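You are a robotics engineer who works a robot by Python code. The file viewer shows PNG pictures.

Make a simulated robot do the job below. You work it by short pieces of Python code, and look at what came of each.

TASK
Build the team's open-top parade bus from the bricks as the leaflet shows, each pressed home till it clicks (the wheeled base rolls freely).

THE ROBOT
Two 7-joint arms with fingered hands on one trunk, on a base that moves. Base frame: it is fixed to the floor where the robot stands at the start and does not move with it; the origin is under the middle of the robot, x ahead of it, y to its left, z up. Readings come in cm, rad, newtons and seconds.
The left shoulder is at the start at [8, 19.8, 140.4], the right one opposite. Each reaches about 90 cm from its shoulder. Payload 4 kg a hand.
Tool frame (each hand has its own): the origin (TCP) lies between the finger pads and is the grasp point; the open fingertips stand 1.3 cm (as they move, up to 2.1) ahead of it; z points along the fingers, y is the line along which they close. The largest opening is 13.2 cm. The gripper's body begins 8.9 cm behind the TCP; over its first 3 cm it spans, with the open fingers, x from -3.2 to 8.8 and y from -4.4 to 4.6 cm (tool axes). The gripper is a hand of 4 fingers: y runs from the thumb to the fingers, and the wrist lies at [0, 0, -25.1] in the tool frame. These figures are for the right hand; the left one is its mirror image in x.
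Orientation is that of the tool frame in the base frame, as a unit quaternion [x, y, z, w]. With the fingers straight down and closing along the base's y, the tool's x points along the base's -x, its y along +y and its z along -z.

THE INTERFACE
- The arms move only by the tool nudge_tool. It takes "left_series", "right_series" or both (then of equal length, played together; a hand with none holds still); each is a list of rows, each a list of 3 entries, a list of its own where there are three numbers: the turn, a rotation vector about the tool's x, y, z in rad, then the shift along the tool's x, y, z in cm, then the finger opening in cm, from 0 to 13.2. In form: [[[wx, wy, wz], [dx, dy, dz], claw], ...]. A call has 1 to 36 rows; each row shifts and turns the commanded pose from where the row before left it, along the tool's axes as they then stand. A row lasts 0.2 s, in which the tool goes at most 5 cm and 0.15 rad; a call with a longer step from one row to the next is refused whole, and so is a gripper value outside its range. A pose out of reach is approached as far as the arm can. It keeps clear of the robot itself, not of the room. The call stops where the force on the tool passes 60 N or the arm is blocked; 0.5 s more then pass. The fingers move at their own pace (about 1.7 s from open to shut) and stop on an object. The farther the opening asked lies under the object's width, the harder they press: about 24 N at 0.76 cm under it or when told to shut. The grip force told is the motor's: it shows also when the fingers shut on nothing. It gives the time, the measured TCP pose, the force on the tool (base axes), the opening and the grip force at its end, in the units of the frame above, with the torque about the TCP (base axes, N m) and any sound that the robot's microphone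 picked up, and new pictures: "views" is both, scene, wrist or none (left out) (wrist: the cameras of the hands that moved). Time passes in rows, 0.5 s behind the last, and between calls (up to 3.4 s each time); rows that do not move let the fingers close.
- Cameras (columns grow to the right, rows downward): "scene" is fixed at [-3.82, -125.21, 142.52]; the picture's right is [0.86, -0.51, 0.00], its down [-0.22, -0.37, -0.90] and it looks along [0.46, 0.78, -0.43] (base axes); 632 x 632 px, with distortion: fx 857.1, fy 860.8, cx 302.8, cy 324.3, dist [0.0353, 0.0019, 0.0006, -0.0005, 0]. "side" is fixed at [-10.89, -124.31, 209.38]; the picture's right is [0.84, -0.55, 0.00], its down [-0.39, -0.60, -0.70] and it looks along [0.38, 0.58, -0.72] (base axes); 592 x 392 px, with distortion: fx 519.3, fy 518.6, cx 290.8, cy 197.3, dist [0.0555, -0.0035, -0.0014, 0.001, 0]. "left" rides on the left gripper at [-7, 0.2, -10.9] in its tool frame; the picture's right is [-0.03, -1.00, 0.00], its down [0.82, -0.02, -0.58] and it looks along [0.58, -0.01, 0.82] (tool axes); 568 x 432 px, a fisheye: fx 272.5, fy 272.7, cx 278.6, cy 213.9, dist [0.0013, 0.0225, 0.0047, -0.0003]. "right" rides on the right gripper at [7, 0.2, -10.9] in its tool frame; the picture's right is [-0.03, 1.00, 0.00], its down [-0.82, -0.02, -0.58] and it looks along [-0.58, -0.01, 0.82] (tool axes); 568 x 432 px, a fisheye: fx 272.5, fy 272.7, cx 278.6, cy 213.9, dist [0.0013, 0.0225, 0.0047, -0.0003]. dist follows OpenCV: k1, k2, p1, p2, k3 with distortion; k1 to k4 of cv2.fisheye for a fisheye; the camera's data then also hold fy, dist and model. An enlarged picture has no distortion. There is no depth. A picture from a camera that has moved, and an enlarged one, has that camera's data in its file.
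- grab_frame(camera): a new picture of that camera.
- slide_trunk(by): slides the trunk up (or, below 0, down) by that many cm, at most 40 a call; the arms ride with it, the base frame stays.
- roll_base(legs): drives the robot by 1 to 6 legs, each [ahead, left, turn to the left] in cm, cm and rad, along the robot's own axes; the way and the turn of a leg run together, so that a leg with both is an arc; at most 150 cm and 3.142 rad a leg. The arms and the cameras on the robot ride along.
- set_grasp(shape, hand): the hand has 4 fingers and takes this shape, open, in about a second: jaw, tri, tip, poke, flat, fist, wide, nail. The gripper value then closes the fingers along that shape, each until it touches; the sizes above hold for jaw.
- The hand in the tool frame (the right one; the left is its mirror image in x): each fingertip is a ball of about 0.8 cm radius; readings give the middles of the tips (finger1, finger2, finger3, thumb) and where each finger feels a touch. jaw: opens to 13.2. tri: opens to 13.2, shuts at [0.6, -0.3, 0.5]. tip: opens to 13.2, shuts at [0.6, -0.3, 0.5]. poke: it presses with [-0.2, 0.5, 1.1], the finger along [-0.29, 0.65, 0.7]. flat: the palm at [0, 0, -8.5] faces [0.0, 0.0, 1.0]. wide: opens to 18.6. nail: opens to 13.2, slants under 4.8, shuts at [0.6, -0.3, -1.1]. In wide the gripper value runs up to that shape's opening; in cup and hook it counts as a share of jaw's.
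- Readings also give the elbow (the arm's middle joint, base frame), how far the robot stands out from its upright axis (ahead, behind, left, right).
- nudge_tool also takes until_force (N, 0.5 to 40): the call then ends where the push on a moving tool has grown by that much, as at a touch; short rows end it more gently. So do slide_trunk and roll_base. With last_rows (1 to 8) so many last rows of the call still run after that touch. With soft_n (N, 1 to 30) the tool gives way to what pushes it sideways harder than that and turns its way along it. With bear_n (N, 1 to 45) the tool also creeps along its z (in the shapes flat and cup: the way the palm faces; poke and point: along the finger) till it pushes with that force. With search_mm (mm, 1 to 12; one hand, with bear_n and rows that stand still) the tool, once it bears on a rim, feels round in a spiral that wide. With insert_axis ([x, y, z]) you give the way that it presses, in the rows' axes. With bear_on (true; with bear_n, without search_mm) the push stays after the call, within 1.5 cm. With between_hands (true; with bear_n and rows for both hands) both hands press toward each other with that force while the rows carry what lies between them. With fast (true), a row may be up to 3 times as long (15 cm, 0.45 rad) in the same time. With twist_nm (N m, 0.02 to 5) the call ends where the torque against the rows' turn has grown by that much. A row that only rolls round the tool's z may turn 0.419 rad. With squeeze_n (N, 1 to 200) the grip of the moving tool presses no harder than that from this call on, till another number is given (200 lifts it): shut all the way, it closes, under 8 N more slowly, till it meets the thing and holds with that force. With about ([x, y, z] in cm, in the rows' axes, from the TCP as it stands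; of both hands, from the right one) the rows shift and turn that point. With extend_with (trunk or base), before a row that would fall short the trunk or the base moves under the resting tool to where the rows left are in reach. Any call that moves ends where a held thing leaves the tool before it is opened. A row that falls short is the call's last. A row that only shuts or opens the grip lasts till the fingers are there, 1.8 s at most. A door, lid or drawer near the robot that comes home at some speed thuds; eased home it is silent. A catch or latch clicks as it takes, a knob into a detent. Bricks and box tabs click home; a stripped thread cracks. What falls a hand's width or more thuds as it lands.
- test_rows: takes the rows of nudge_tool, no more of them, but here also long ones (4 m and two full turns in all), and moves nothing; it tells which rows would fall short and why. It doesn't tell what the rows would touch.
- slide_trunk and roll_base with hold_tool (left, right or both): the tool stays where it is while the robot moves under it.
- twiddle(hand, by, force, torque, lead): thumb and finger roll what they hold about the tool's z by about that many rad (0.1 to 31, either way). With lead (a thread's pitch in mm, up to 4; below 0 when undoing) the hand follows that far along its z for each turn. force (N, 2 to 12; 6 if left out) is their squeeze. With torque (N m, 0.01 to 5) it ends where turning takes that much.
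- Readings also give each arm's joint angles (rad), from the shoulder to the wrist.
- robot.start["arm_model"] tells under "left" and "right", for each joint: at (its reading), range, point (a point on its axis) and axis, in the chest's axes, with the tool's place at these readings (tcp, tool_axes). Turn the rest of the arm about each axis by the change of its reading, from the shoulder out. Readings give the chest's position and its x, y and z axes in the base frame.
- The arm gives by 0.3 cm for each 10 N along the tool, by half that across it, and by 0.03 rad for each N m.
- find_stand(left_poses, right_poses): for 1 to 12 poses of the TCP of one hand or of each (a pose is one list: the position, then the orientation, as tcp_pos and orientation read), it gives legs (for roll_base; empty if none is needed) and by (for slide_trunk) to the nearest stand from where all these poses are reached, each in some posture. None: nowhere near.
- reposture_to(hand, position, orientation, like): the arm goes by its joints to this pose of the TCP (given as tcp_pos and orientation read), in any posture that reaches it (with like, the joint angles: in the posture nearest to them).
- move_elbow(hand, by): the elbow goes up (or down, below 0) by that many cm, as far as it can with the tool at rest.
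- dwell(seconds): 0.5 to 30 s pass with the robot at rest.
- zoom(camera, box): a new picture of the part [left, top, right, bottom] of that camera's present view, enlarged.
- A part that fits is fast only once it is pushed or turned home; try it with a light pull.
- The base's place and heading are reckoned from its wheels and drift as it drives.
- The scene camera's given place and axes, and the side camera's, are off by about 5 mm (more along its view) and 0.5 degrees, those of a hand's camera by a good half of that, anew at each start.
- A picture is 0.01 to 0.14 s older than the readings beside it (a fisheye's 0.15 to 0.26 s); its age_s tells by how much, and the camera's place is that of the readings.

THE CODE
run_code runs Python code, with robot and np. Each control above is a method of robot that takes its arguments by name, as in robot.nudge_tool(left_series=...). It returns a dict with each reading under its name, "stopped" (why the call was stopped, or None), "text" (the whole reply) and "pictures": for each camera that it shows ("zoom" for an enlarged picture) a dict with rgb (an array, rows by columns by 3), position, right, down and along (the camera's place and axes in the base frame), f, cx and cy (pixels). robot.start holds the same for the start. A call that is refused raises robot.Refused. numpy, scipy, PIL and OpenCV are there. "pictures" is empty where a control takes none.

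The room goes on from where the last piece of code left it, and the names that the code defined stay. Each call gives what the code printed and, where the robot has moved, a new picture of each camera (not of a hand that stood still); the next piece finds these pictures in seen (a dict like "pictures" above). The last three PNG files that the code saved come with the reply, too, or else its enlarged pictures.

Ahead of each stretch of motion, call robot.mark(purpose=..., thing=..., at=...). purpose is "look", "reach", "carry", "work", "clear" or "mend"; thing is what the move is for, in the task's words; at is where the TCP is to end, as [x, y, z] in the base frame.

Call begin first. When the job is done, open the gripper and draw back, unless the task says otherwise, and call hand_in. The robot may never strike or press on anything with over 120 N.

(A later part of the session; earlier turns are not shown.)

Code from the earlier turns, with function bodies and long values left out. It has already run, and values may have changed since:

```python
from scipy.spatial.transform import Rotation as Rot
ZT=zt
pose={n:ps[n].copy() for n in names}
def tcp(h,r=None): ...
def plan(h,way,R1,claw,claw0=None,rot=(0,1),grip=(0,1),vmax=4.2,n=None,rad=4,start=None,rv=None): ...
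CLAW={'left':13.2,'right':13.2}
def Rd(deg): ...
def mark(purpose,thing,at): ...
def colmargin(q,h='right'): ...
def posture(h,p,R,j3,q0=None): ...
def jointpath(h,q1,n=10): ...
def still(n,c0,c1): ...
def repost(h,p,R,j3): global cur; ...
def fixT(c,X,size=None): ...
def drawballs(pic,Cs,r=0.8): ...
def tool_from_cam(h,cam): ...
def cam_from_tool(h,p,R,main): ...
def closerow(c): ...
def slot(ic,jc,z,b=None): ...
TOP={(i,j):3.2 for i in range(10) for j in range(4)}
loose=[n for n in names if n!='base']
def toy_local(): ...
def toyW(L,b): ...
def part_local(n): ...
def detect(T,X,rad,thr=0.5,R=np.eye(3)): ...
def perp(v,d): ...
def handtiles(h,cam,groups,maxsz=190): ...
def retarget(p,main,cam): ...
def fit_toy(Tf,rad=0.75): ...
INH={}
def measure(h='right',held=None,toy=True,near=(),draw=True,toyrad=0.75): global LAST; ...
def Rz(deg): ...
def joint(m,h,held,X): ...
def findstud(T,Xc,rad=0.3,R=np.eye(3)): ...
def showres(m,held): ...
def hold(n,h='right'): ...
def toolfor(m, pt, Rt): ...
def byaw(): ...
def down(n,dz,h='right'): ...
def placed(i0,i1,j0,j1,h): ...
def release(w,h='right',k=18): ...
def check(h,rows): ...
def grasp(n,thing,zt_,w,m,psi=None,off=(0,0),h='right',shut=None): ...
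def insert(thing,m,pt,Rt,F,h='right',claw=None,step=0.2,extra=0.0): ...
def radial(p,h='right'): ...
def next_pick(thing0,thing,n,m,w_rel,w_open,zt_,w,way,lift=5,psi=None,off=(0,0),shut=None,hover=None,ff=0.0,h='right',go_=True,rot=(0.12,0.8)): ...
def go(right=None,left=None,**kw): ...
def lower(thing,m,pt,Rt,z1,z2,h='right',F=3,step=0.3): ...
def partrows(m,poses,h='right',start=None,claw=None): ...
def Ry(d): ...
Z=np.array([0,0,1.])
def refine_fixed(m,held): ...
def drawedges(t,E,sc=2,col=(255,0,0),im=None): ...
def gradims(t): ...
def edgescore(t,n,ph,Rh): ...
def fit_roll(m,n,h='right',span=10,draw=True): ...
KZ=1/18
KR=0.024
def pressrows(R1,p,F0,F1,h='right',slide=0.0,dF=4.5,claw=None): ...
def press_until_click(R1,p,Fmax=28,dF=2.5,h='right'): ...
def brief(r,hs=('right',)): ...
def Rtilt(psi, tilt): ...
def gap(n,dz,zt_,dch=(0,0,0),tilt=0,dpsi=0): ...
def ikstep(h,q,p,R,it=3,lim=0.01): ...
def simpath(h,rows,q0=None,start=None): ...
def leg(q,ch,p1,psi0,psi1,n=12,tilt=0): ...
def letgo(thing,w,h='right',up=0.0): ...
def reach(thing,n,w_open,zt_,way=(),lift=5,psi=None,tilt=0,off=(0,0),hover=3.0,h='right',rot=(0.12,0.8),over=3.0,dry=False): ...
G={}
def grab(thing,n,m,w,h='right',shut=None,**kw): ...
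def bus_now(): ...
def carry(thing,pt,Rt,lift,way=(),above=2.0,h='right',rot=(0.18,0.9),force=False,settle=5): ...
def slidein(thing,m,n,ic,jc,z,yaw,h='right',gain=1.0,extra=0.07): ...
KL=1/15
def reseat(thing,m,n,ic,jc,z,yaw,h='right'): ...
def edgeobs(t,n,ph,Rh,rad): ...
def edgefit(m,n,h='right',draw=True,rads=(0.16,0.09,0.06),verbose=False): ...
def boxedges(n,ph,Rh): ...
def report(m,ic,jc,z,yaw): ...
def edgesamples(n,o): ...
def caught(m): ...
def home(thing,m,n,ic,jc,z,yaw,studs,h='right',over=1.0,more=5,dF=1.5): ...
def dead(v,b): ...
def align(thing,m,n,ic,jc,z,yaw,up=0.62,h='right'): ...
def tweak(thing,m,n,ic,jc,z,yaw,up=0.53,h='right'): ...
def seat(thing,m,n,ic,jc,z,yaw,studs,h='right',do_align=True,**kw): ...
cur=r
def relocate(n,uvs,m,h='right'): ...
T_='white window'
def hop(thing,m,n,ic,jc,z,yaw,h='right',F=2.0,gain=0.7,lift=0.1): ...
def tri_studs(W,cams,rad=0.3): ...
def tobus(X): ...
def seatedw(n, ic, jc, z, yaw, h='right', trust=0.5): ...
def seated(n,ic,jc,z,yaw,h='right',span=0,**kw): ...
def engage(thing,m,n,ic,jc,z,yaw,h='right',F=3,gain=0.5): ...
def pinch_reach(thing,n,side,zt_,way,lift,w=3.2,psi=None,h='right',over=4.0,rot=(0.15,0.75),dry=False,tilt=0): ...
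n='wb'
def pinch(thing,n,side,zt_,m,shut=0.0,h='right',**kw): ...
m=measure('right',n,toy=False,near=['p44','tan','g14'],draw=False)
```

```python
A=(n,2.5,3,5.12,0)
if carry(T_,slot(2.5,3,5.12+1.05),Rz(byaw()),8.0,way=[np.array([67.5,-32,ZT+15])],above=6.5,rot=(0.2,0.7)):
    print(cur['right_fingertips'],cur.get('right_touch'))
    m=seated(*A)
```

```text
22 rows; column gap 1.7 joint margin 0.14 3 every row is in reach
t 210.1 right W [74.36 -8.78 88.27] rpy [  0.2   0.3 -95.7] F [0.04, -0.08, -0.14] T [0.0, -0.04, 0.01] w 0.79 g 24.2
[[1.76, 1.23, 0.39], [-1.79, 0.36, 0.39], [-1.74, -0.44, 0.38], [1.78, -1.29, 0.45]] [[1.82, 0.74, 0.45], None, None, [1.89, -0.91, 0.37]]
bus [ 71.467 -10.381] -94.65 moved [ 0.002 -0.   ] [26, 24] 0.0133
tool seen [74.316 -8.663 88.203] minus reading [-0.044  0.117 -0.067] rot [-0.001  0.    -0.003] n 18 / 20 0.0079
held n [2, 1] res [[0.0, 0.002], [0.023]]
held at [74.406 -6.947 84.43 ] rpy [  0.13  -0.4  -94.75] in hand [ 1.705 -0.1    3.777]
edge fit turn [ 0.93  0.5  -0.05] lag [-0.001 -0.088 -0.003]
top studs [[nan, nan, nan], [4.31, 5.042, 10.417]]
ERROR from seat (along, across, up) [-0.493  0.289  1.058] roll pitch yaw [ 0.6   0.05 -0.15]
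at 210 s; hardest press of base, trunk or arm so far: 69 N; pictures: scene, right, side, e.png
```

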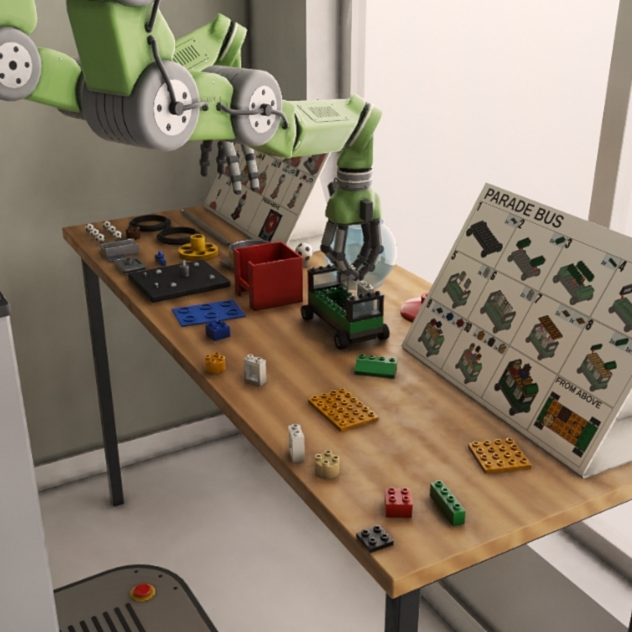

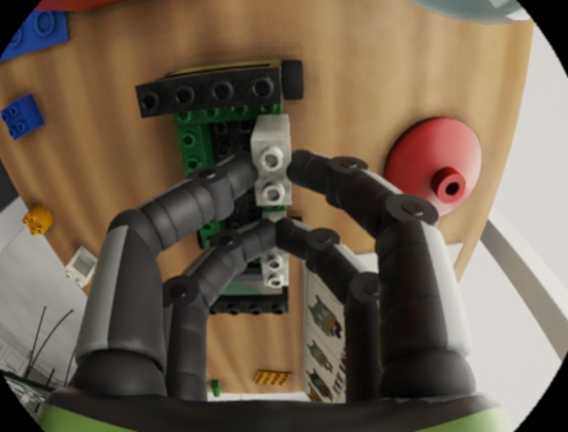

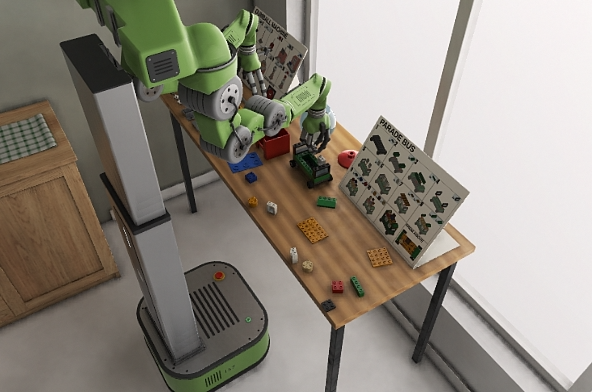

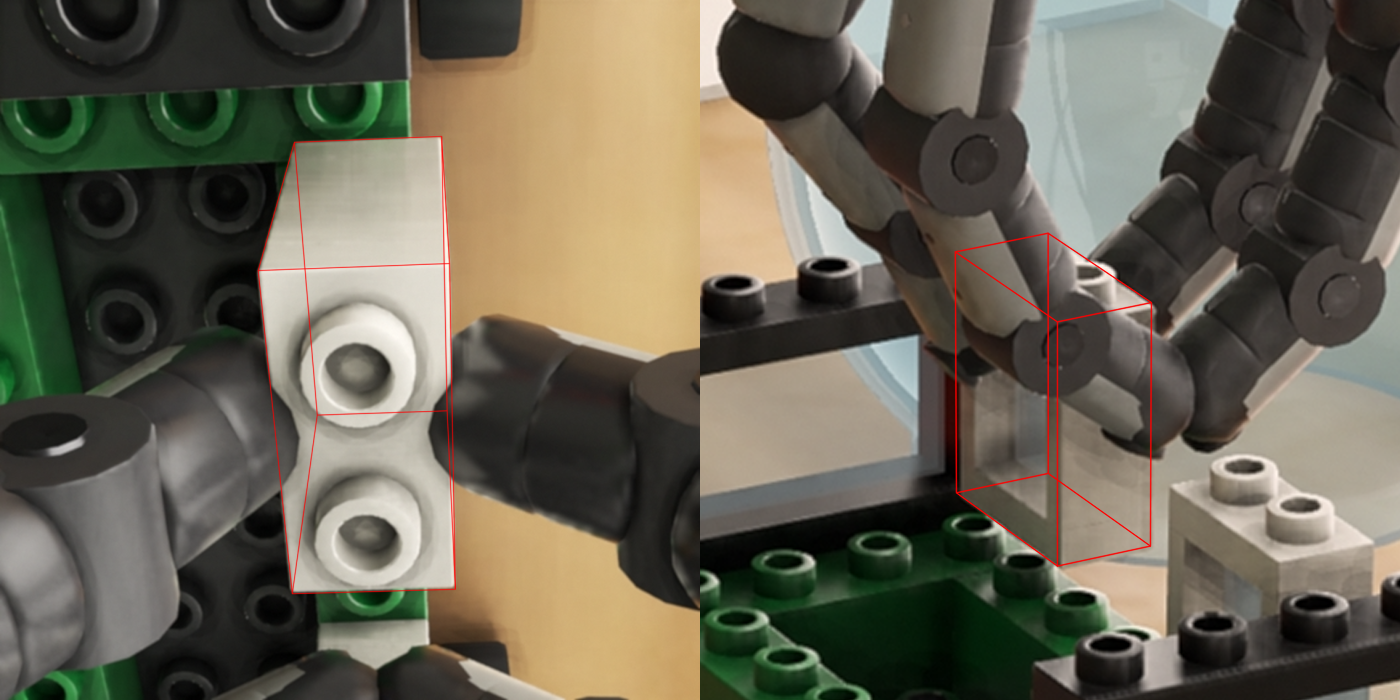

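```python
cur=robot.dwell(seconds=1.0); m=seated(*A)
m=align(T_,m,*A,up=0.66)
```

```text
bus [ 71.467 -10.381] -94.65 moved [ 0. -0.] [26, 25] 0.0134
tool seen [74.324 -8.759 88.222] minus reading [-0.036  0.021 -0.048] rot [-0.001 -0.    -0.003] n 19 / 19 0.0094
held n [2, 1] res [[0.0, 0.002], [0.031]]
held at [74.454 -6.967 84.495] rpy [  0.62   0.32 -95.  ] in hand [ 1.782 -0.069  3.734]
edge fit turn [ 0.5  -0.22  0.16] lag [-0.016  0.002 -0.034]
top studs [[nan, nan, nan], [4.377, 5.048, 10.468]]
ERROR from seat (along, across, up) [-0.428  0.315  1.109] roll pitch yaw [ 0.86  0.08 -0.19]
t 212.6 right W [74.02 -9.39 87.7 ] rpy [ -0.5  -0.  -95.8] F [0.16, -0.2, -0.35] T [0.0, 0.05, 0.01] w 0.79 g 23.6
bus [ 71.467 -10.381] -94.64 moved [ 0. -0.] [24, 23] 0.0141
tool seen [73.982 -9.323 87.755] minus reading [-0.038  0.067  0.055] rot [-0.002  0.    -0.   ] n 18 / 20 0.0068
held n [2, 1] res [[0.0, 0.002], [0.027]]
held at [74.083 -7.557 84.023] rpy [  0.13  -0.09 -94.98] in hand [ 1.775 -0.049  3.729]
edge fit turn [ 0.13 -0.1   0.1 ] lag [ 0.001 -0.002 -0.042]
top studs [[nan, nan, nan], [4.966, 4.764, 10.003]]
ERROR from seat (along, across, up) [ 0.183 -0.018  0.64 ] roll pitch yaw [ 0.19 -0.24 -0.24]
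asked [-0.284 -0.347 -0.449] [-0.615  0.     0.   ] got [-0.382 -0.582 -0.469]
at 213 s; hardest press of base, trunk or arm so far: 69 N; pictures: scene, right, side, e.png
```

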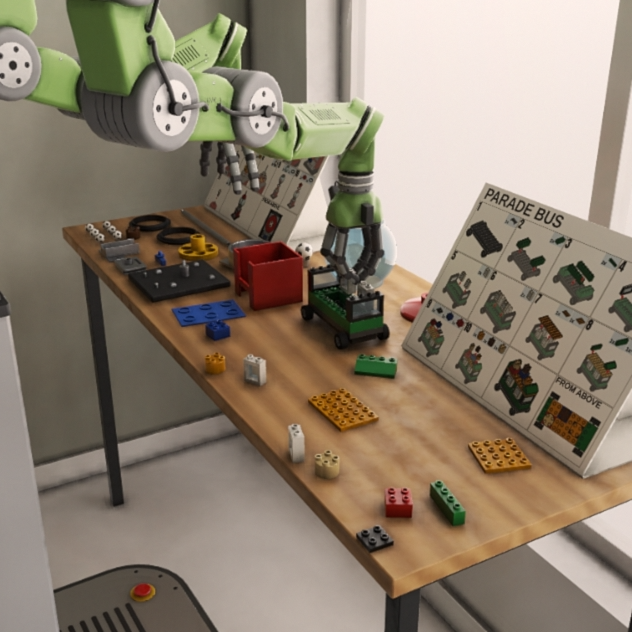

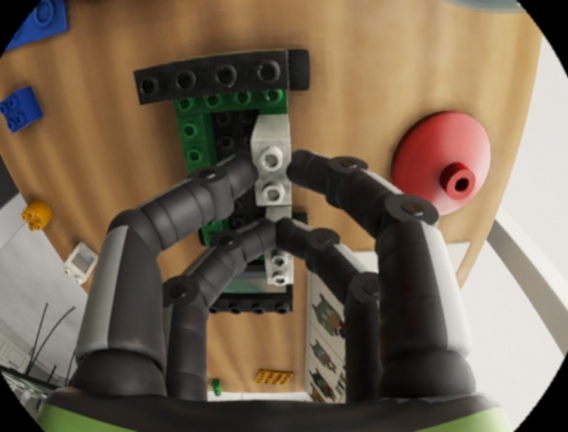

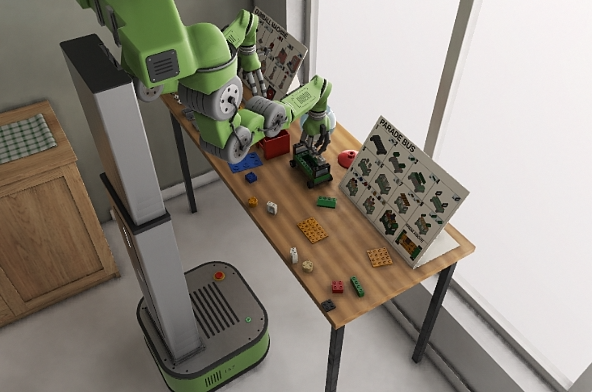

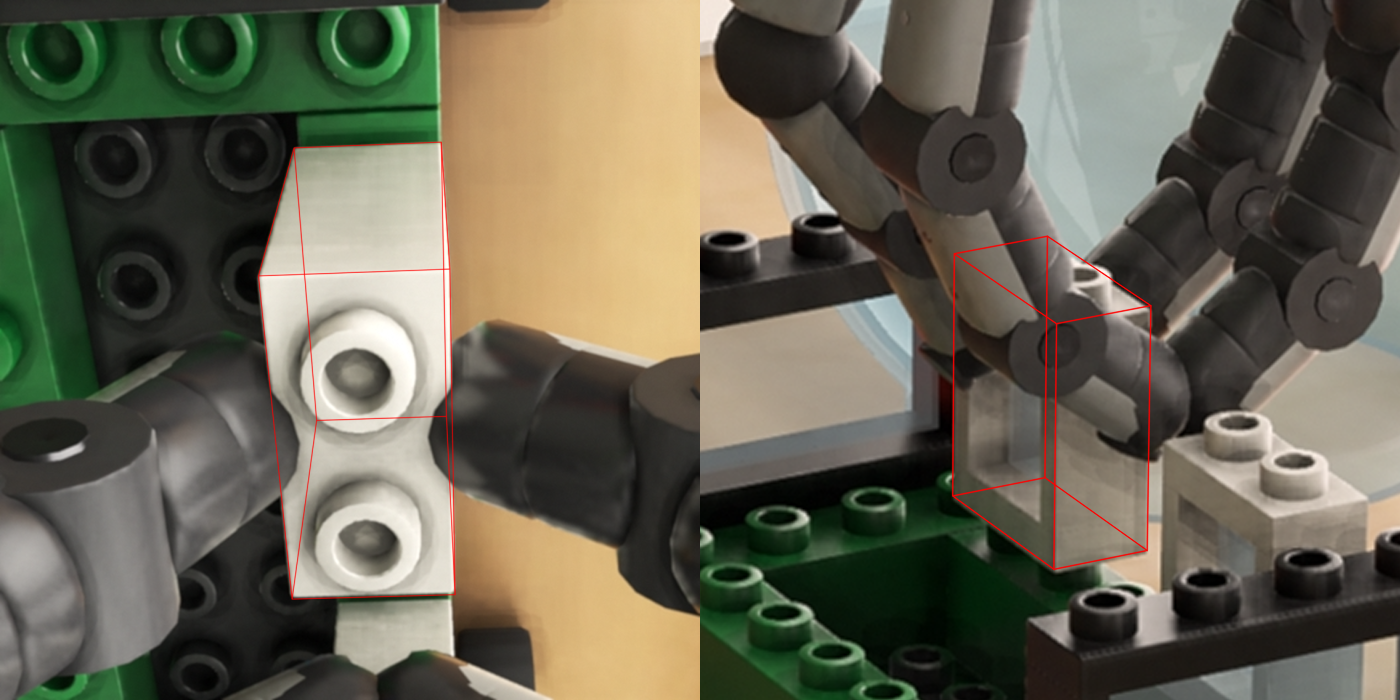

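```python
def soft(x): x=np.asarray(x,float); return np.where(np.abs(x)<0.7,0.7*x,x-0.21*np.sign(x))
def align(thing,m,n,ic,jc,z,yaw,up=0.58,h='right'):
    Rt=Rz(byaw()+yaw); rv=Rot.from_matrix(m['Rh'].T@Rt).as_rotvec(degrees=True)
    rv=np.where(np.abs(rv)<np.array([0.8,0.8,0.45]),0,dead(rv,0.25)); Rt=m['Rh']@Rot.from_rotvec(rv,degrees=True).as_matrix()
    d=Rz(byaw())@soft(np.r_[-m['err'][:2],up-m['err'][2]]); p1,R1=toolfor(m,m['ph']+d,Rt); z0=m['p'][2]
    way=[np.r_[p1[:2],p1[2]+0.35*(z0-p1[2])],p1] if z0-p1[2]>0.3 else [p1]; p0=m['ph'].copy()
    mark('carry',thing,p1); go(**{h:plan(h,way,R1,CLAW[h],start=(m['p'],m['R']),n=3,rot=(0,0.7),rad=0.1)+hold(4,h)})
    m=seated(n,ic,jc,z,yaw,h); print('asked',d,rv,'got',m['ph']-p0); return m
def tweak(thing,m,n,ic,jc,z,yaw,up=0.5,h='right'):
    d=Rz(byaw())@soft(np.r_[-m['err'][:2]*(np.abs(m['err'][:2])>0.025),min(0,up-m['err'][2])]); p0=m['ph'].copy()
    mark('carry',thing,m['p']+d); go(**{h:[[[0,0,0],(m['R'].T@d/2).tolist(),CLAW[h]]]*2+hold(4,h)})
    m=seated(n,ic,jc,z,yaw,h); print('asked',d,'got',m['ph']-p0); return m
def engage(thing,m,n,ic,jc,z,yaw,h='right',F=3,gain=0.5):
    e=m['err']; lat=Rz(byaw())@np.r_[-gain*e[:2]*(np.abs(e[:2])>0.035),0]; dz=max(e[2]-0.33,0)
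    rows=[[[0,0,0],(m['R'].T@(lat-dz/2*Z-0.02*radial(m['p'],h))).tolist(),CLAW[h]],[[0,0,0],(m['R'].T@(-dz/2*Z)).tolist(),CLAW[h]]]+pressrows(m['R'],m['p'],0,F,h)+hold(3,h)
    mark('work',thing,m['p']-e[2]*Z); go(**{h:rows}); return caught(seated(n,ic,jc,z,yaw,h))
m=seat(T_,m,*A,2,do_align=False,over=1.0,more=4)
```

```text
t 213.9 right W [74.01 -9.17 87.58] rpy [ -0.5  -0.  -95.8] F [0.2, -0.06, 0.86] T [0.0, 0.01, 0.0] w 0.79 g 24.7
bus [ 71.473 -10.297] -94.64 moved [0.006 0.084] [22, 21] 0.0128
tool seen [74.034 -9.23  87.534] minus reading [ 0.024 -0.06  -0.046] rot [-0.001 -0.    -0.   ] n 18 / 20 0.0067
held n [2, 1] res [[0.0, 0.002], [0.027]]
held at [74.141 -7.429 83.804] rpy [  0.23   0.53 -94.93] in hand [ 1.809 -0.047  3.727]
edge fit turn [ 0.18 -0.03 -0.06] lag [ 0.001 -0.003 -0.032]
top studs [[nan, nan, nan], [4.964, 4.804, 9.776]]
ERROR from seat (along, across, up) [0.179 0.032 0.413] roll pitch yaw [ 0.32 -0.21 -0.35]
asked [ 0.01   0.128 -0.098] got [ 0.057  0.084 -0.227]
t 215.2 right W [74.   -9.12 87.56] rpy [ -0.5  -0.  -95.8] F [0.05, -0.05, 1.75] T [0.0, -0.07, 0.03] w 0.79 g 24.1
bus [ 71.474 -10.248] -94.64 moved [0.001 0.049] [22, 23] 0.0121
tool seen [74.018 -9.179 87.518] minus reading [ 0.018 -0.059 -0.042] rot [-0.001 -0.001 -0.   ] n 18 / 20 0.0067
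held n [2, 1] res [[0.0, 0.002], [0.036]]
held at [74.129 -7.388 83.801] rpy [  0.33   0.45 -94.93] in hand [ 1.797 -0.043  3.715]
edge fit turn [ 0.36  0.07 -0.05] lag [-0.001 -0.001 -0.044]
top studs [[nan, nan, nan], [4.967, 4.784, 9.773]]
ERROR from seat (along, across, up) [0.181 0.026 0.411] roll pitch yaw [ 0.51 -0.18 -0.35]
asked [-0.013  0.127  0.   ] got [-0.005  0.048 -0.003]
t 216.5 right W [73.88 -9.09 87.54] rpy [ -0.6  -0.  -95.8] F [-0.07, 0.15, 0.24] T [0.0, 0.01, 0.01] w 0.79 g 23.8
bus [ 71.478 -10.222] -94.65 moved [0.003 0.026] [22, 21] 0.0123
tool seen [73.937 -9.091 87.554] minus reading [ 0.057 -0.001  0.014] rot [-0.002 -0.002  0.   ] n 17 / 21 0.0057
held n [2, 1] res [[0.0, 0.002], [0.027]]
held at [74.056 -7.327 83.812] rpy [  0.44   0.04 -94.91] in hand [ 1.777 -0.028  3.738]
edge fit turn [-0.2   0.01  0.02] lag [ 0.004 -0.005 -0.026]
top studs [[nan, nan, nan], [4.907, 4.698, 9.792]]
ERROR from seat (along, across, up) [ 0.128 -0.073  0.428] roll pitch yaw [ 0.34 -0.28 -0.25]
asked [-0.008  0.128  0.   ] got [-0.091  0.086  0.018]
NOT ALIGNED
at 217 s; hardest press of base, trunk or arm so far: 69 N; pictures: scene, side, e.png
```

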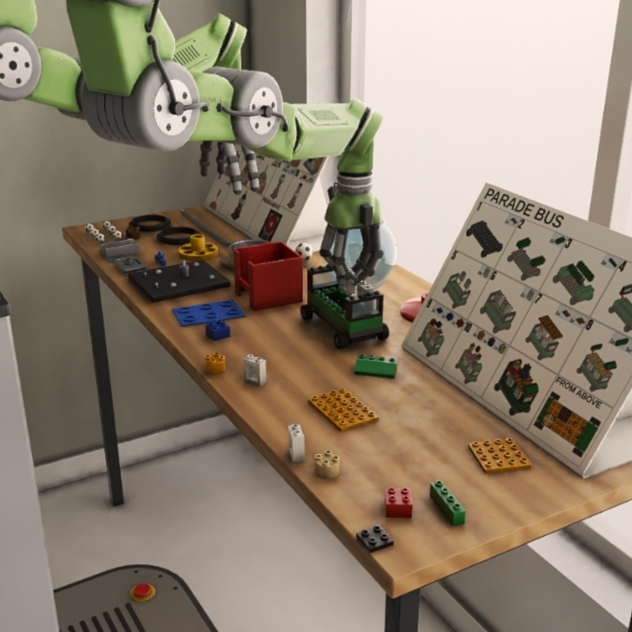

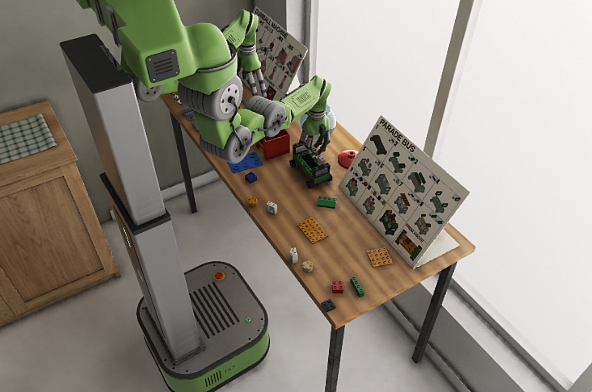

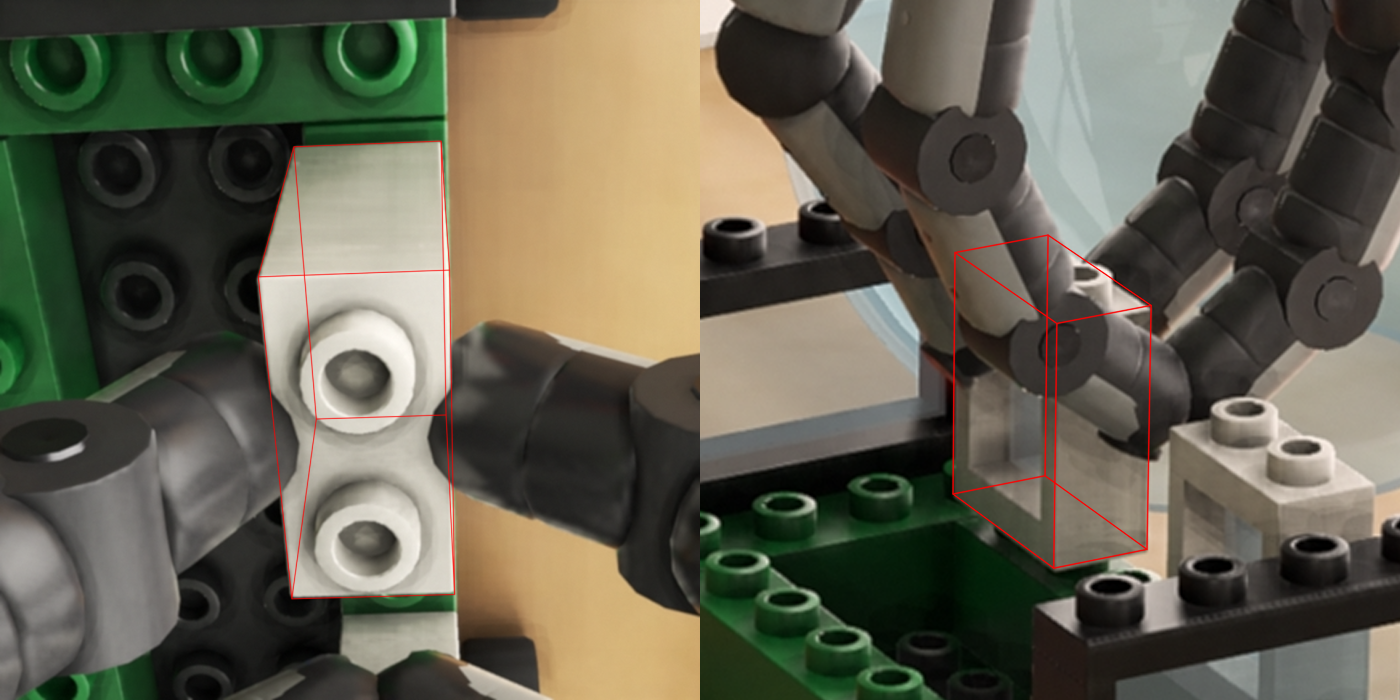

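```python
def tweak(thing,m,n,ic,jc,z,yaw,up=0.55,h='right'):
    e=m['err']; F0=cur[h+'_mean force'][2]; c=CLAW[h]; rows=[]
    if e[2]<0.47: rows+=[[[0,0,0],(m['R'].T@((0.07+max(F0,0)*KZ)*Z)).tolist(),c]]
    d=Rz(byaw())@soft(np.r_[-e[:2]*(np.abs(e[:2])>0.025),0.5*(up-e[2]) if e[2]>up+0.12 else 0]); p0=m['ph'].copy()
    mark('carry',thing,m['p']+d); go(**{h:rows+[[[0,0,0],(m['R'].T@d/2).tolist(),c]]*2+hold(4,h)})
    m=seated(n,ic,jc,z,yaw,h); print('asked',d,'got',m['ph']-p0); return m
m=tweak(T_,m,*A)
if np.abs(m['err'][:2]).max()<=0.055: m=seat(T_,m,*A,2,do_align=False,over=1.0,more=4)
```

```text
t 218.0 right W [74.05 -8.96 87.46] rpy [ -0.5  -0.  -95.8] F [-0.27, -0.37, -0.09] T [0.01, 0.03, -0.02] w 0.79 g 23.9
bus [ 71.478 -10.222] -94.65 moved [0. 0.] [22, 21] 0.0127
tool seen [74.019 -8.959 87.593] minus reading [-0.031  0.001  0.133] rot [-0.002  0.    -0.   ] n 20 / 22 0.0074
held n [2, 1] res [[0.0, 0.002], [0.034]]
held at [74.133 -7.198 83.859] rpy [  0.37  -0.12 -94.96] in hand [ 1.771 -0.034  3.73 ]
edge fit turn [ 0.02 -0.05  0.08] lag [-0.005  0.001 -0.04 ]
top studs [[nan, nan, nan], [4.762, 4.768, 9.839]]
ERROR from seat (along, across, up) [-0.019 -0.001  0.475] roll pitch yaw [ 0.38 -0.24 -0.23]
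asked [0.058 0.085 0.   ] got [0.084 0.141 0.047]
t 219.5 right W [73.84 -8.92 87.37] rpy [ -0.5  -0.  -95.8] F [0.89, -0.37, 2.18] T [0.06, -0.08, -0.02] w 0.79 g 24.0
bus [ 71.481 -10.16 ] -94.66 moved [0.003 0.062] [22, 22] 0.0126
tool seen [73.952 -8.937 87.421] minus reading [ 0.112 -0.017  0.051] rot [-0.001 -0.001 -0.001] n 21 / 24 0.0058
held n [2, 1] res [[0.0, 0.002], [0.035]]
held at [74.06  -7.169 83.712] rpy [  0.47   0.07 -94.86] in hand [ 1.774 -0.047  3.707]
edge fit turn [ 1.01 -0.05 -0.03] lag [ 0.    -0.001 -0.066]
top studs [[nan, nan, nan], [4.813, 4.688, 9.689]]
ERROR from seat (along, across, up) [ 0.027 -0.037  0.327] roll pitch yaw [ 0.96 -0.19 -0.23]
CAUGHT
t 221.4 right W [74.02 -9.01 87.14] rpy [ -0.4   0.1 -95.8] F [0.92, -0.16, 4.8] T [0.07, -0.06, -0.03] w 0.8 g 23.6
t 222.5 right W [74.02 -9.02 87.12] rpy [ -0.5   0.1 -95.8] F [0.99, -0.16, 5.05] T [0.09, -0.08, 0.01] w 0.8 g 24.1
t 223.6 right W [73.99 -9.05 87.1 ] rpy [ -0.3   0.2 -95.8] F [2.79, -0.16, 6.52] T [0.09, -0.08, 0.0] w 0.8 g 23.8
t 224.3 right W [73.98 -9.05 87.1 ] rpy [ -0.3   0.2 -95.8] F [2.39, -0.35, 6.56] T [0.08, -0.05, -0.01] w 0.8 g 23.7
t 225.2 right W [73.92 -9.05 87.1 ] rpy [ -0.3   0.2 -95.8] F [1.96, 0.01, 7.09] T [0.12, -0.03, 0.0] w 0.8 g 24.2
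  > heard: click
bus [ 71.476 -10.192] -94.63 moved [-0.004 -0.032] [22, 19] 0.0121
tool seen [73.905 -8.998 87.048] minus reading [-0.015  0.052 -0.052] rot [-0.001  0.    -0.001] n 22 / 24 0.0056
held n [2, 1] res [[0.0, 0.001], [0.007]]
held at [74.082 -7.212 83.406] rpy [  1.11  -0.12 -94.84] in hand [1.784 0.012 3.647]
edge fit turn [ 0.57  0.09 -0.11] lag [ 0.003 -0.005 -0.062]
top studs [[nan, nan, nan], [4.811, 4.672, 9.387]]
ERROR from seat (along, across, up) [ 0.008 -0.02   0.029] roll pitch yaw [ 1.41  0.05 -0.31]
CLICK
at 225 s; hardest press of base, trunk or arm so far: 69 N; pictures: scene, right, side, e.png
```

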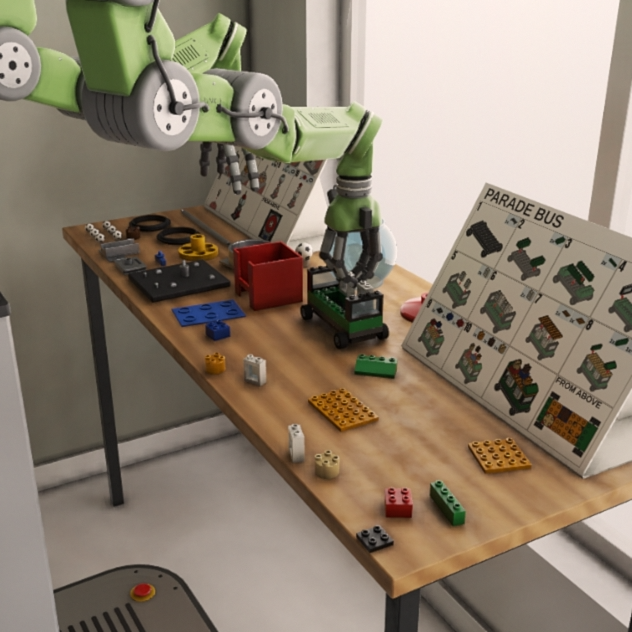

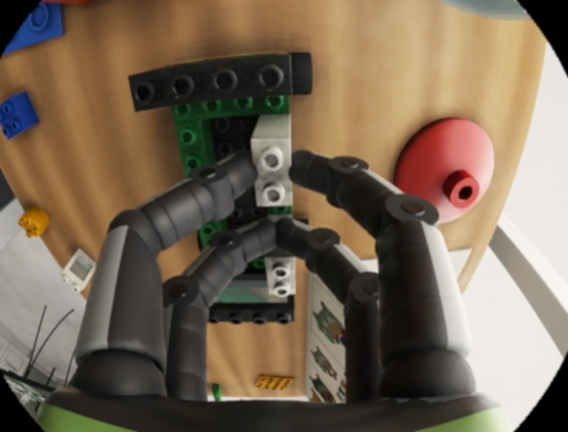

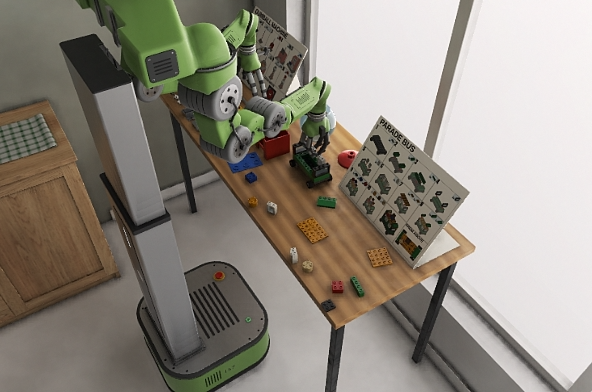

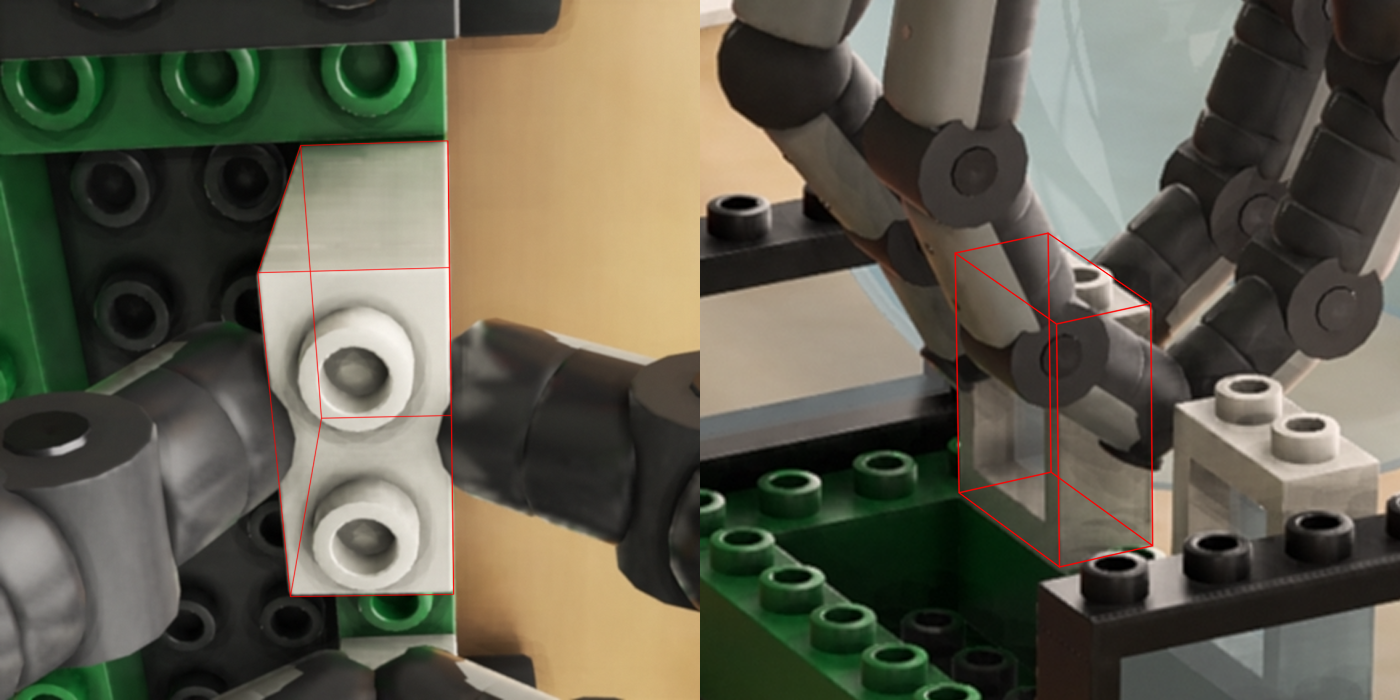

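```python
R=m['R']; c=CLAW['right']; d=Rz(byaw())@np.array([0.0,0.14,0])
mark('work',T_,m['p']+d); go(right=[[[0,0,0],(R.T@d/2).tolist(),c]]*2+hold(3)); m=seated(*A); print(KR,KZ,KL)
```

```text
t 226.2 right W [73.9  -9.17 86.89] rpy [ -0.5   0.1 -95.8] F [0.4, -0.22, 7.69] T [0.1, -0.01, 0.03] w 0.8 g 24.0
bus [ 71.472 -10.238] -94.64 moved [-0.005 -0.046] [21, 23] 0.0121
tool seen [74.005 -9.057 87.021] minus reading [0.105 0.113 0.131] rot [ 0.    -0.002 -0.   ] n 21 / 23 0.0058
held n [2, 1] res [[0.0, 0.002], [0.023]]
held at [74.208 -7.243 83.395] rpy [  1.24   0.2  -95.22] in hand [1.815 0.045 3.631]
edge fit turn [-1.21 -0.19 -0.06] lag [ 0.001 -0.002 -0.041]
top studs [[nan, nan, nan], [4.807, 4.784, 9.371]]
ERROR from seat (along, across, up) [0.003 0.04  0.012] roll pitch yaw [ 0.64  0.06 -0.64]
0.024 0.05555555555555555 0.06666666666666667
at 226 s; hardest press of base, trunk or arm so far: 69 N; pictures: scene, side, e.png
```

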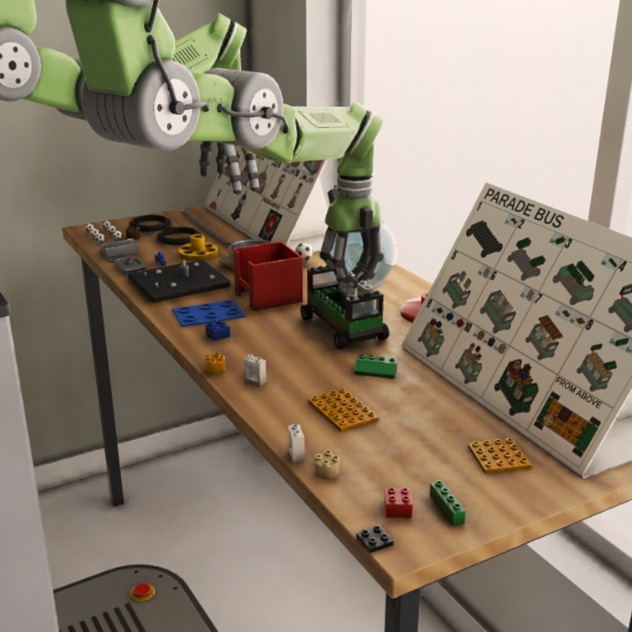

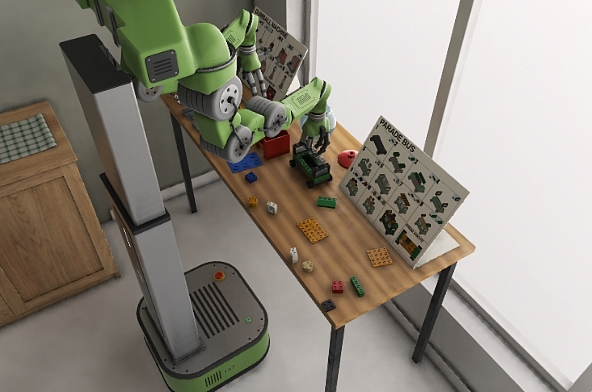

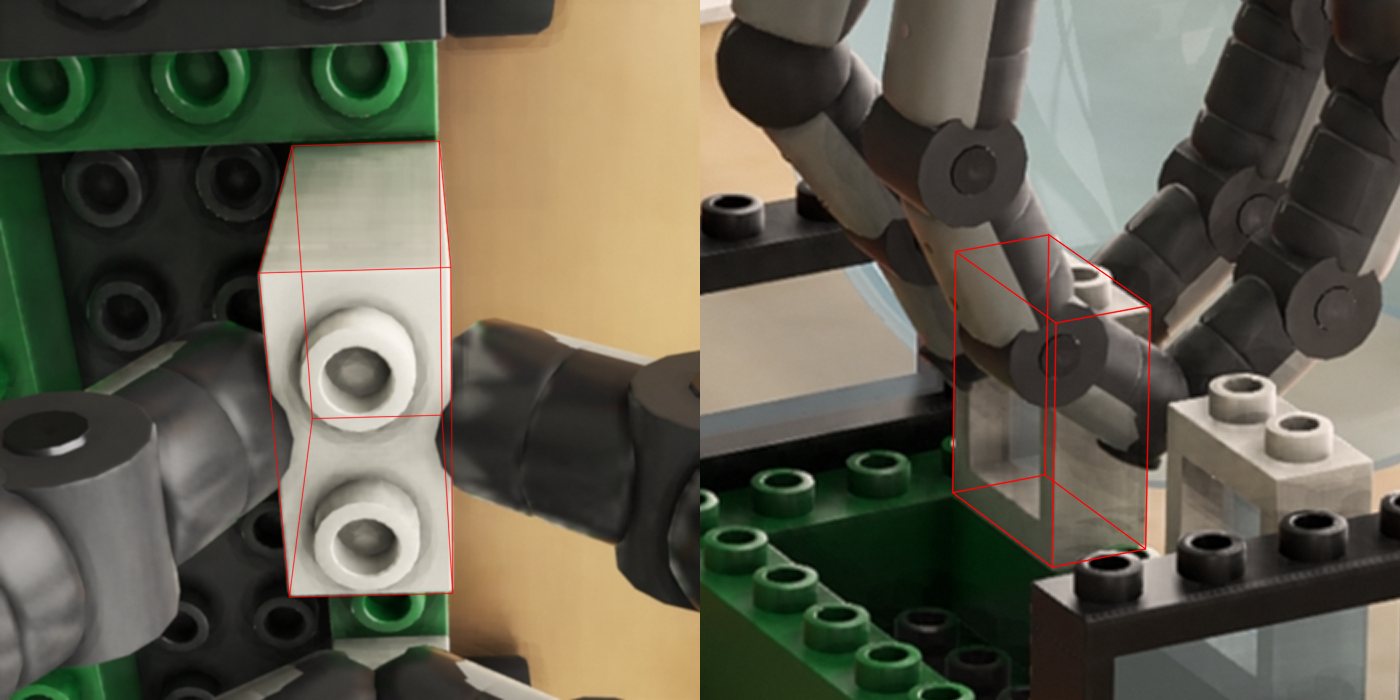

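```python
placed(2,3,3,3,3.84)
letgo(T_,3.0)
def pinch(thing,n,side,zt_,m,shut=0.0,h='right',**kw):
    e=m['R'].T@(np.r_[pose[n][:2],ZT+zt_]-m['p'])-np.array([1.8*side,0,0]); print('shift',e); d=soft(e); w=CLAW[h]
    mark('reach',thing,G[h][0]); go(**{h:[[[0,0,0],(d/2).tolist(),w]]*2+[[[0,0,0],[0,0,0],w-0.4]]+closerow(shut)*5},**kw)
    p1=m['p']+m['R']@e; INH[h]=(m['R'].T@(np.r_[pose[n][:2],ZT]-p1),m['R'].T@Rz(np.degrees(pose[n][2])))
    if n in loose: loose.remove(n)
    print(cur[h+'_fingertips'],cur.get(h+'_touch'))
n='wd'
if pinch_reach(T_,n,+1,3.9,[np.array([62,-15,ZT+13])],5.0,over=2.5):
    m=measure('right',None,toy=False,near=['p46','wd','org','blue'],draw=False); bus_now()
    print('window centre in tool', m['R'].T@(np.r_[pose[n][:2],ZT+3.9]-m['p']), Rot.from_matrix(G['right'][1].T@m['R']).as_rotvec(degrees=True))
```

```text
t 227.7 right W [74.11 -9.09 86.91] rpy [ -0.4  -0.1 -95.8] F [-1.2, 0.4, -0.4] T [0.01, 0.03, 0.01] w 3.18 g 0.1
15 rows; column gap 7.0 joint margin 0.02 2 every row is in reach
t 231.0 right W [ 49.95 -20.64  82.54] rpy [ -0.1   0.2 -63.9] F [0.11, 0.05, -0.67] T [-0.01, 0.01, -0.01] w 3.29 g 0.1
gap 7.1
tool seen [ 49.997 -20.719  82.489] minus reading [ 0.047 -0.079 -0.051] rot [-0.001 -0.001 -0.001] n 27 / 27 0.0011
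bus [ 71.466 -10.255] -94.61 [26, 28] 0.017
window centre in tool [ 1.66  -0.03   0.332] [0.073 0.106 0.046]
at 231 s; hardest press of base, trunk or arm so far: 69 N; pictures: scene, right, side, 917_zoom.png, 918_zoom.png, 919_zoom.png
```

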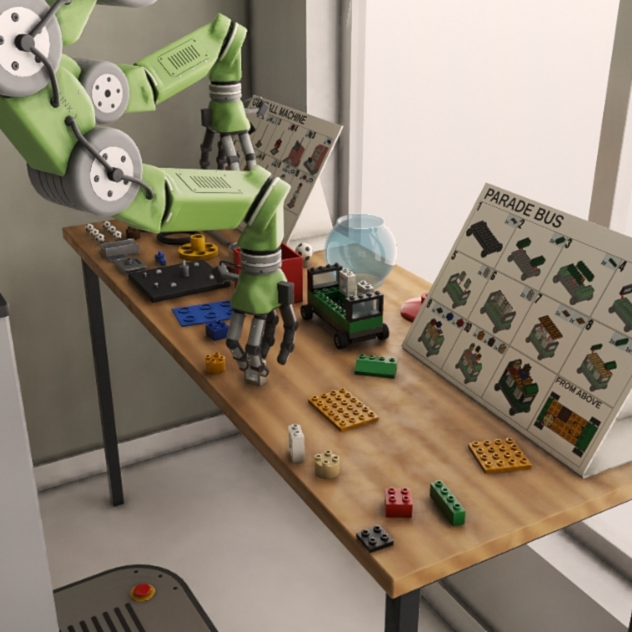

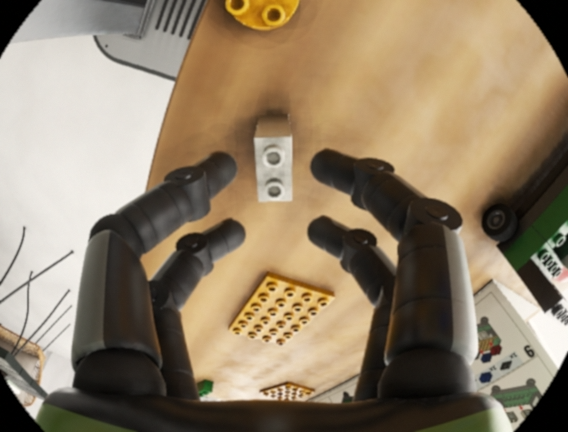

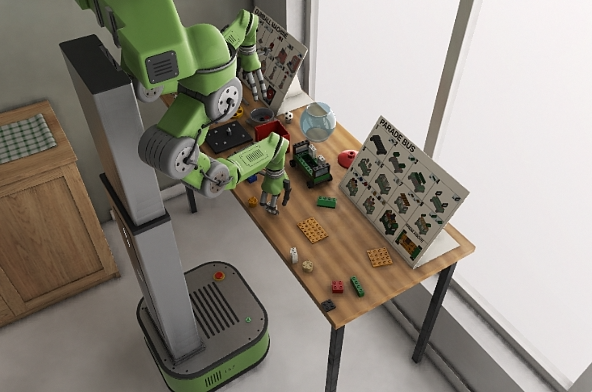

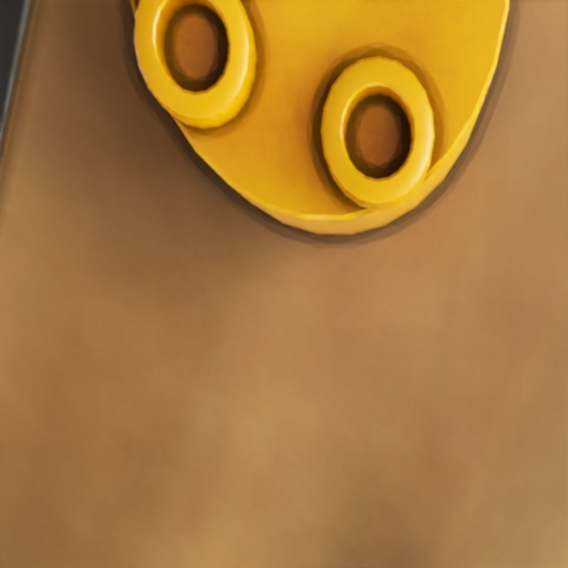

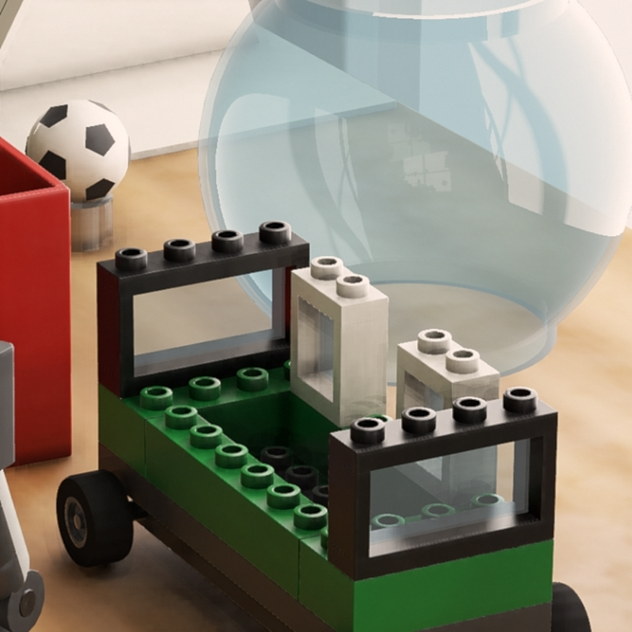

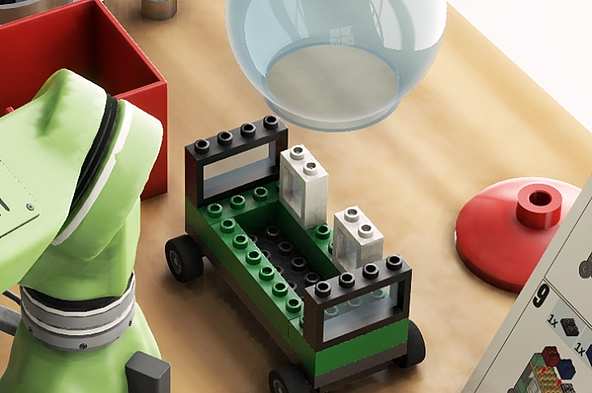

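```python
def tops():
    ctr=slot(4.5,1.5,9); T1,T2=fixT('scene',ctr),fixT('side',ctr); out={}
    for (i,j),z in TOP.items():
        if z>8:
            x=slot(i,j,z+0.4); r_=[findstud([T],x,0.3) for T in (T1,T2)]
            out[(i,j)]=[(tobus(f[0])-tobus(x))[:2].round(2).tolist() if f and f[1]>0.45 else None for f in r_]
    return out
print(tops())
pinch(T_,n,+1,3.9,m)
m=measure('right',n,toy=False,near=['p46','org'],draw=False)
```

```text
{(0, 0): [[-0.05, 0.02], [-0.05, 0.0]], (0, 1): [[-0.06, 0.02], [-0.06, 0.01]], (0, 2): [[-0.08, 0.03], [-0.07, 0.02]], (0, 3): [[-0.1, 0.04], [-0.08, 0.02]], (2, 3): [[0.02, 0.0], [-0.0, -0.01]], (3, 3): [[0.02, -0.01], [0.01, -0.03]], (6, 3): [[0.03, -0.01], [0.02, -0.03]], (7, 3): [[0.03, -0.01], [0.02, -0.03]], (9, 0): [[-0.01, 0.01], [-0.01, -0.01]], (9, 1): [[-0.02, 0.01], [-0.01, -0.01]], (9, 2): [[-0.02, 0.01], [-0.02, -0.01]], (9, 3): [[-0.02, 0.01], [-0.01, -0.01]]}
shift [-0.14  -0.03   0.332]
t 233.7 right W [ 50.01 -20.8   82.2 ] rpy [ -0.1   0.2 -63.9] F [-0.05, -0.18, 0.11] T [-0.01, 0.01, 0.01] w 0.99 g 24.6
[[1.8, 1.17, 0.36], [-1.82, 0.48, 0.42], [-1.77, -0.45, 0.56], [1.96, -1.4, 0.39]] [[1.87, 0.65, 0.43], None, None, [1.83, -0.89, 0.41]]
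tool seen [ 50.064 -20.802  82.239] minus reading [ 0.054 -0.002  0.039] rot [-0.001 -0.001 -0.002] n 25 / 25 0.0011
held n [2] res [[0.0, 0.0]]
held at [ 49.123 -19.273  78.295] rpy [  0.25   0.15 -64.56] in hand [ 1.778 -0.17   3.948]
at 234 s; hardest press of base, trunk or arm so far: 69 N; pictures: scene, right, side, 925_zoom.png, 926_zoom.png, 927_zoom.png
```

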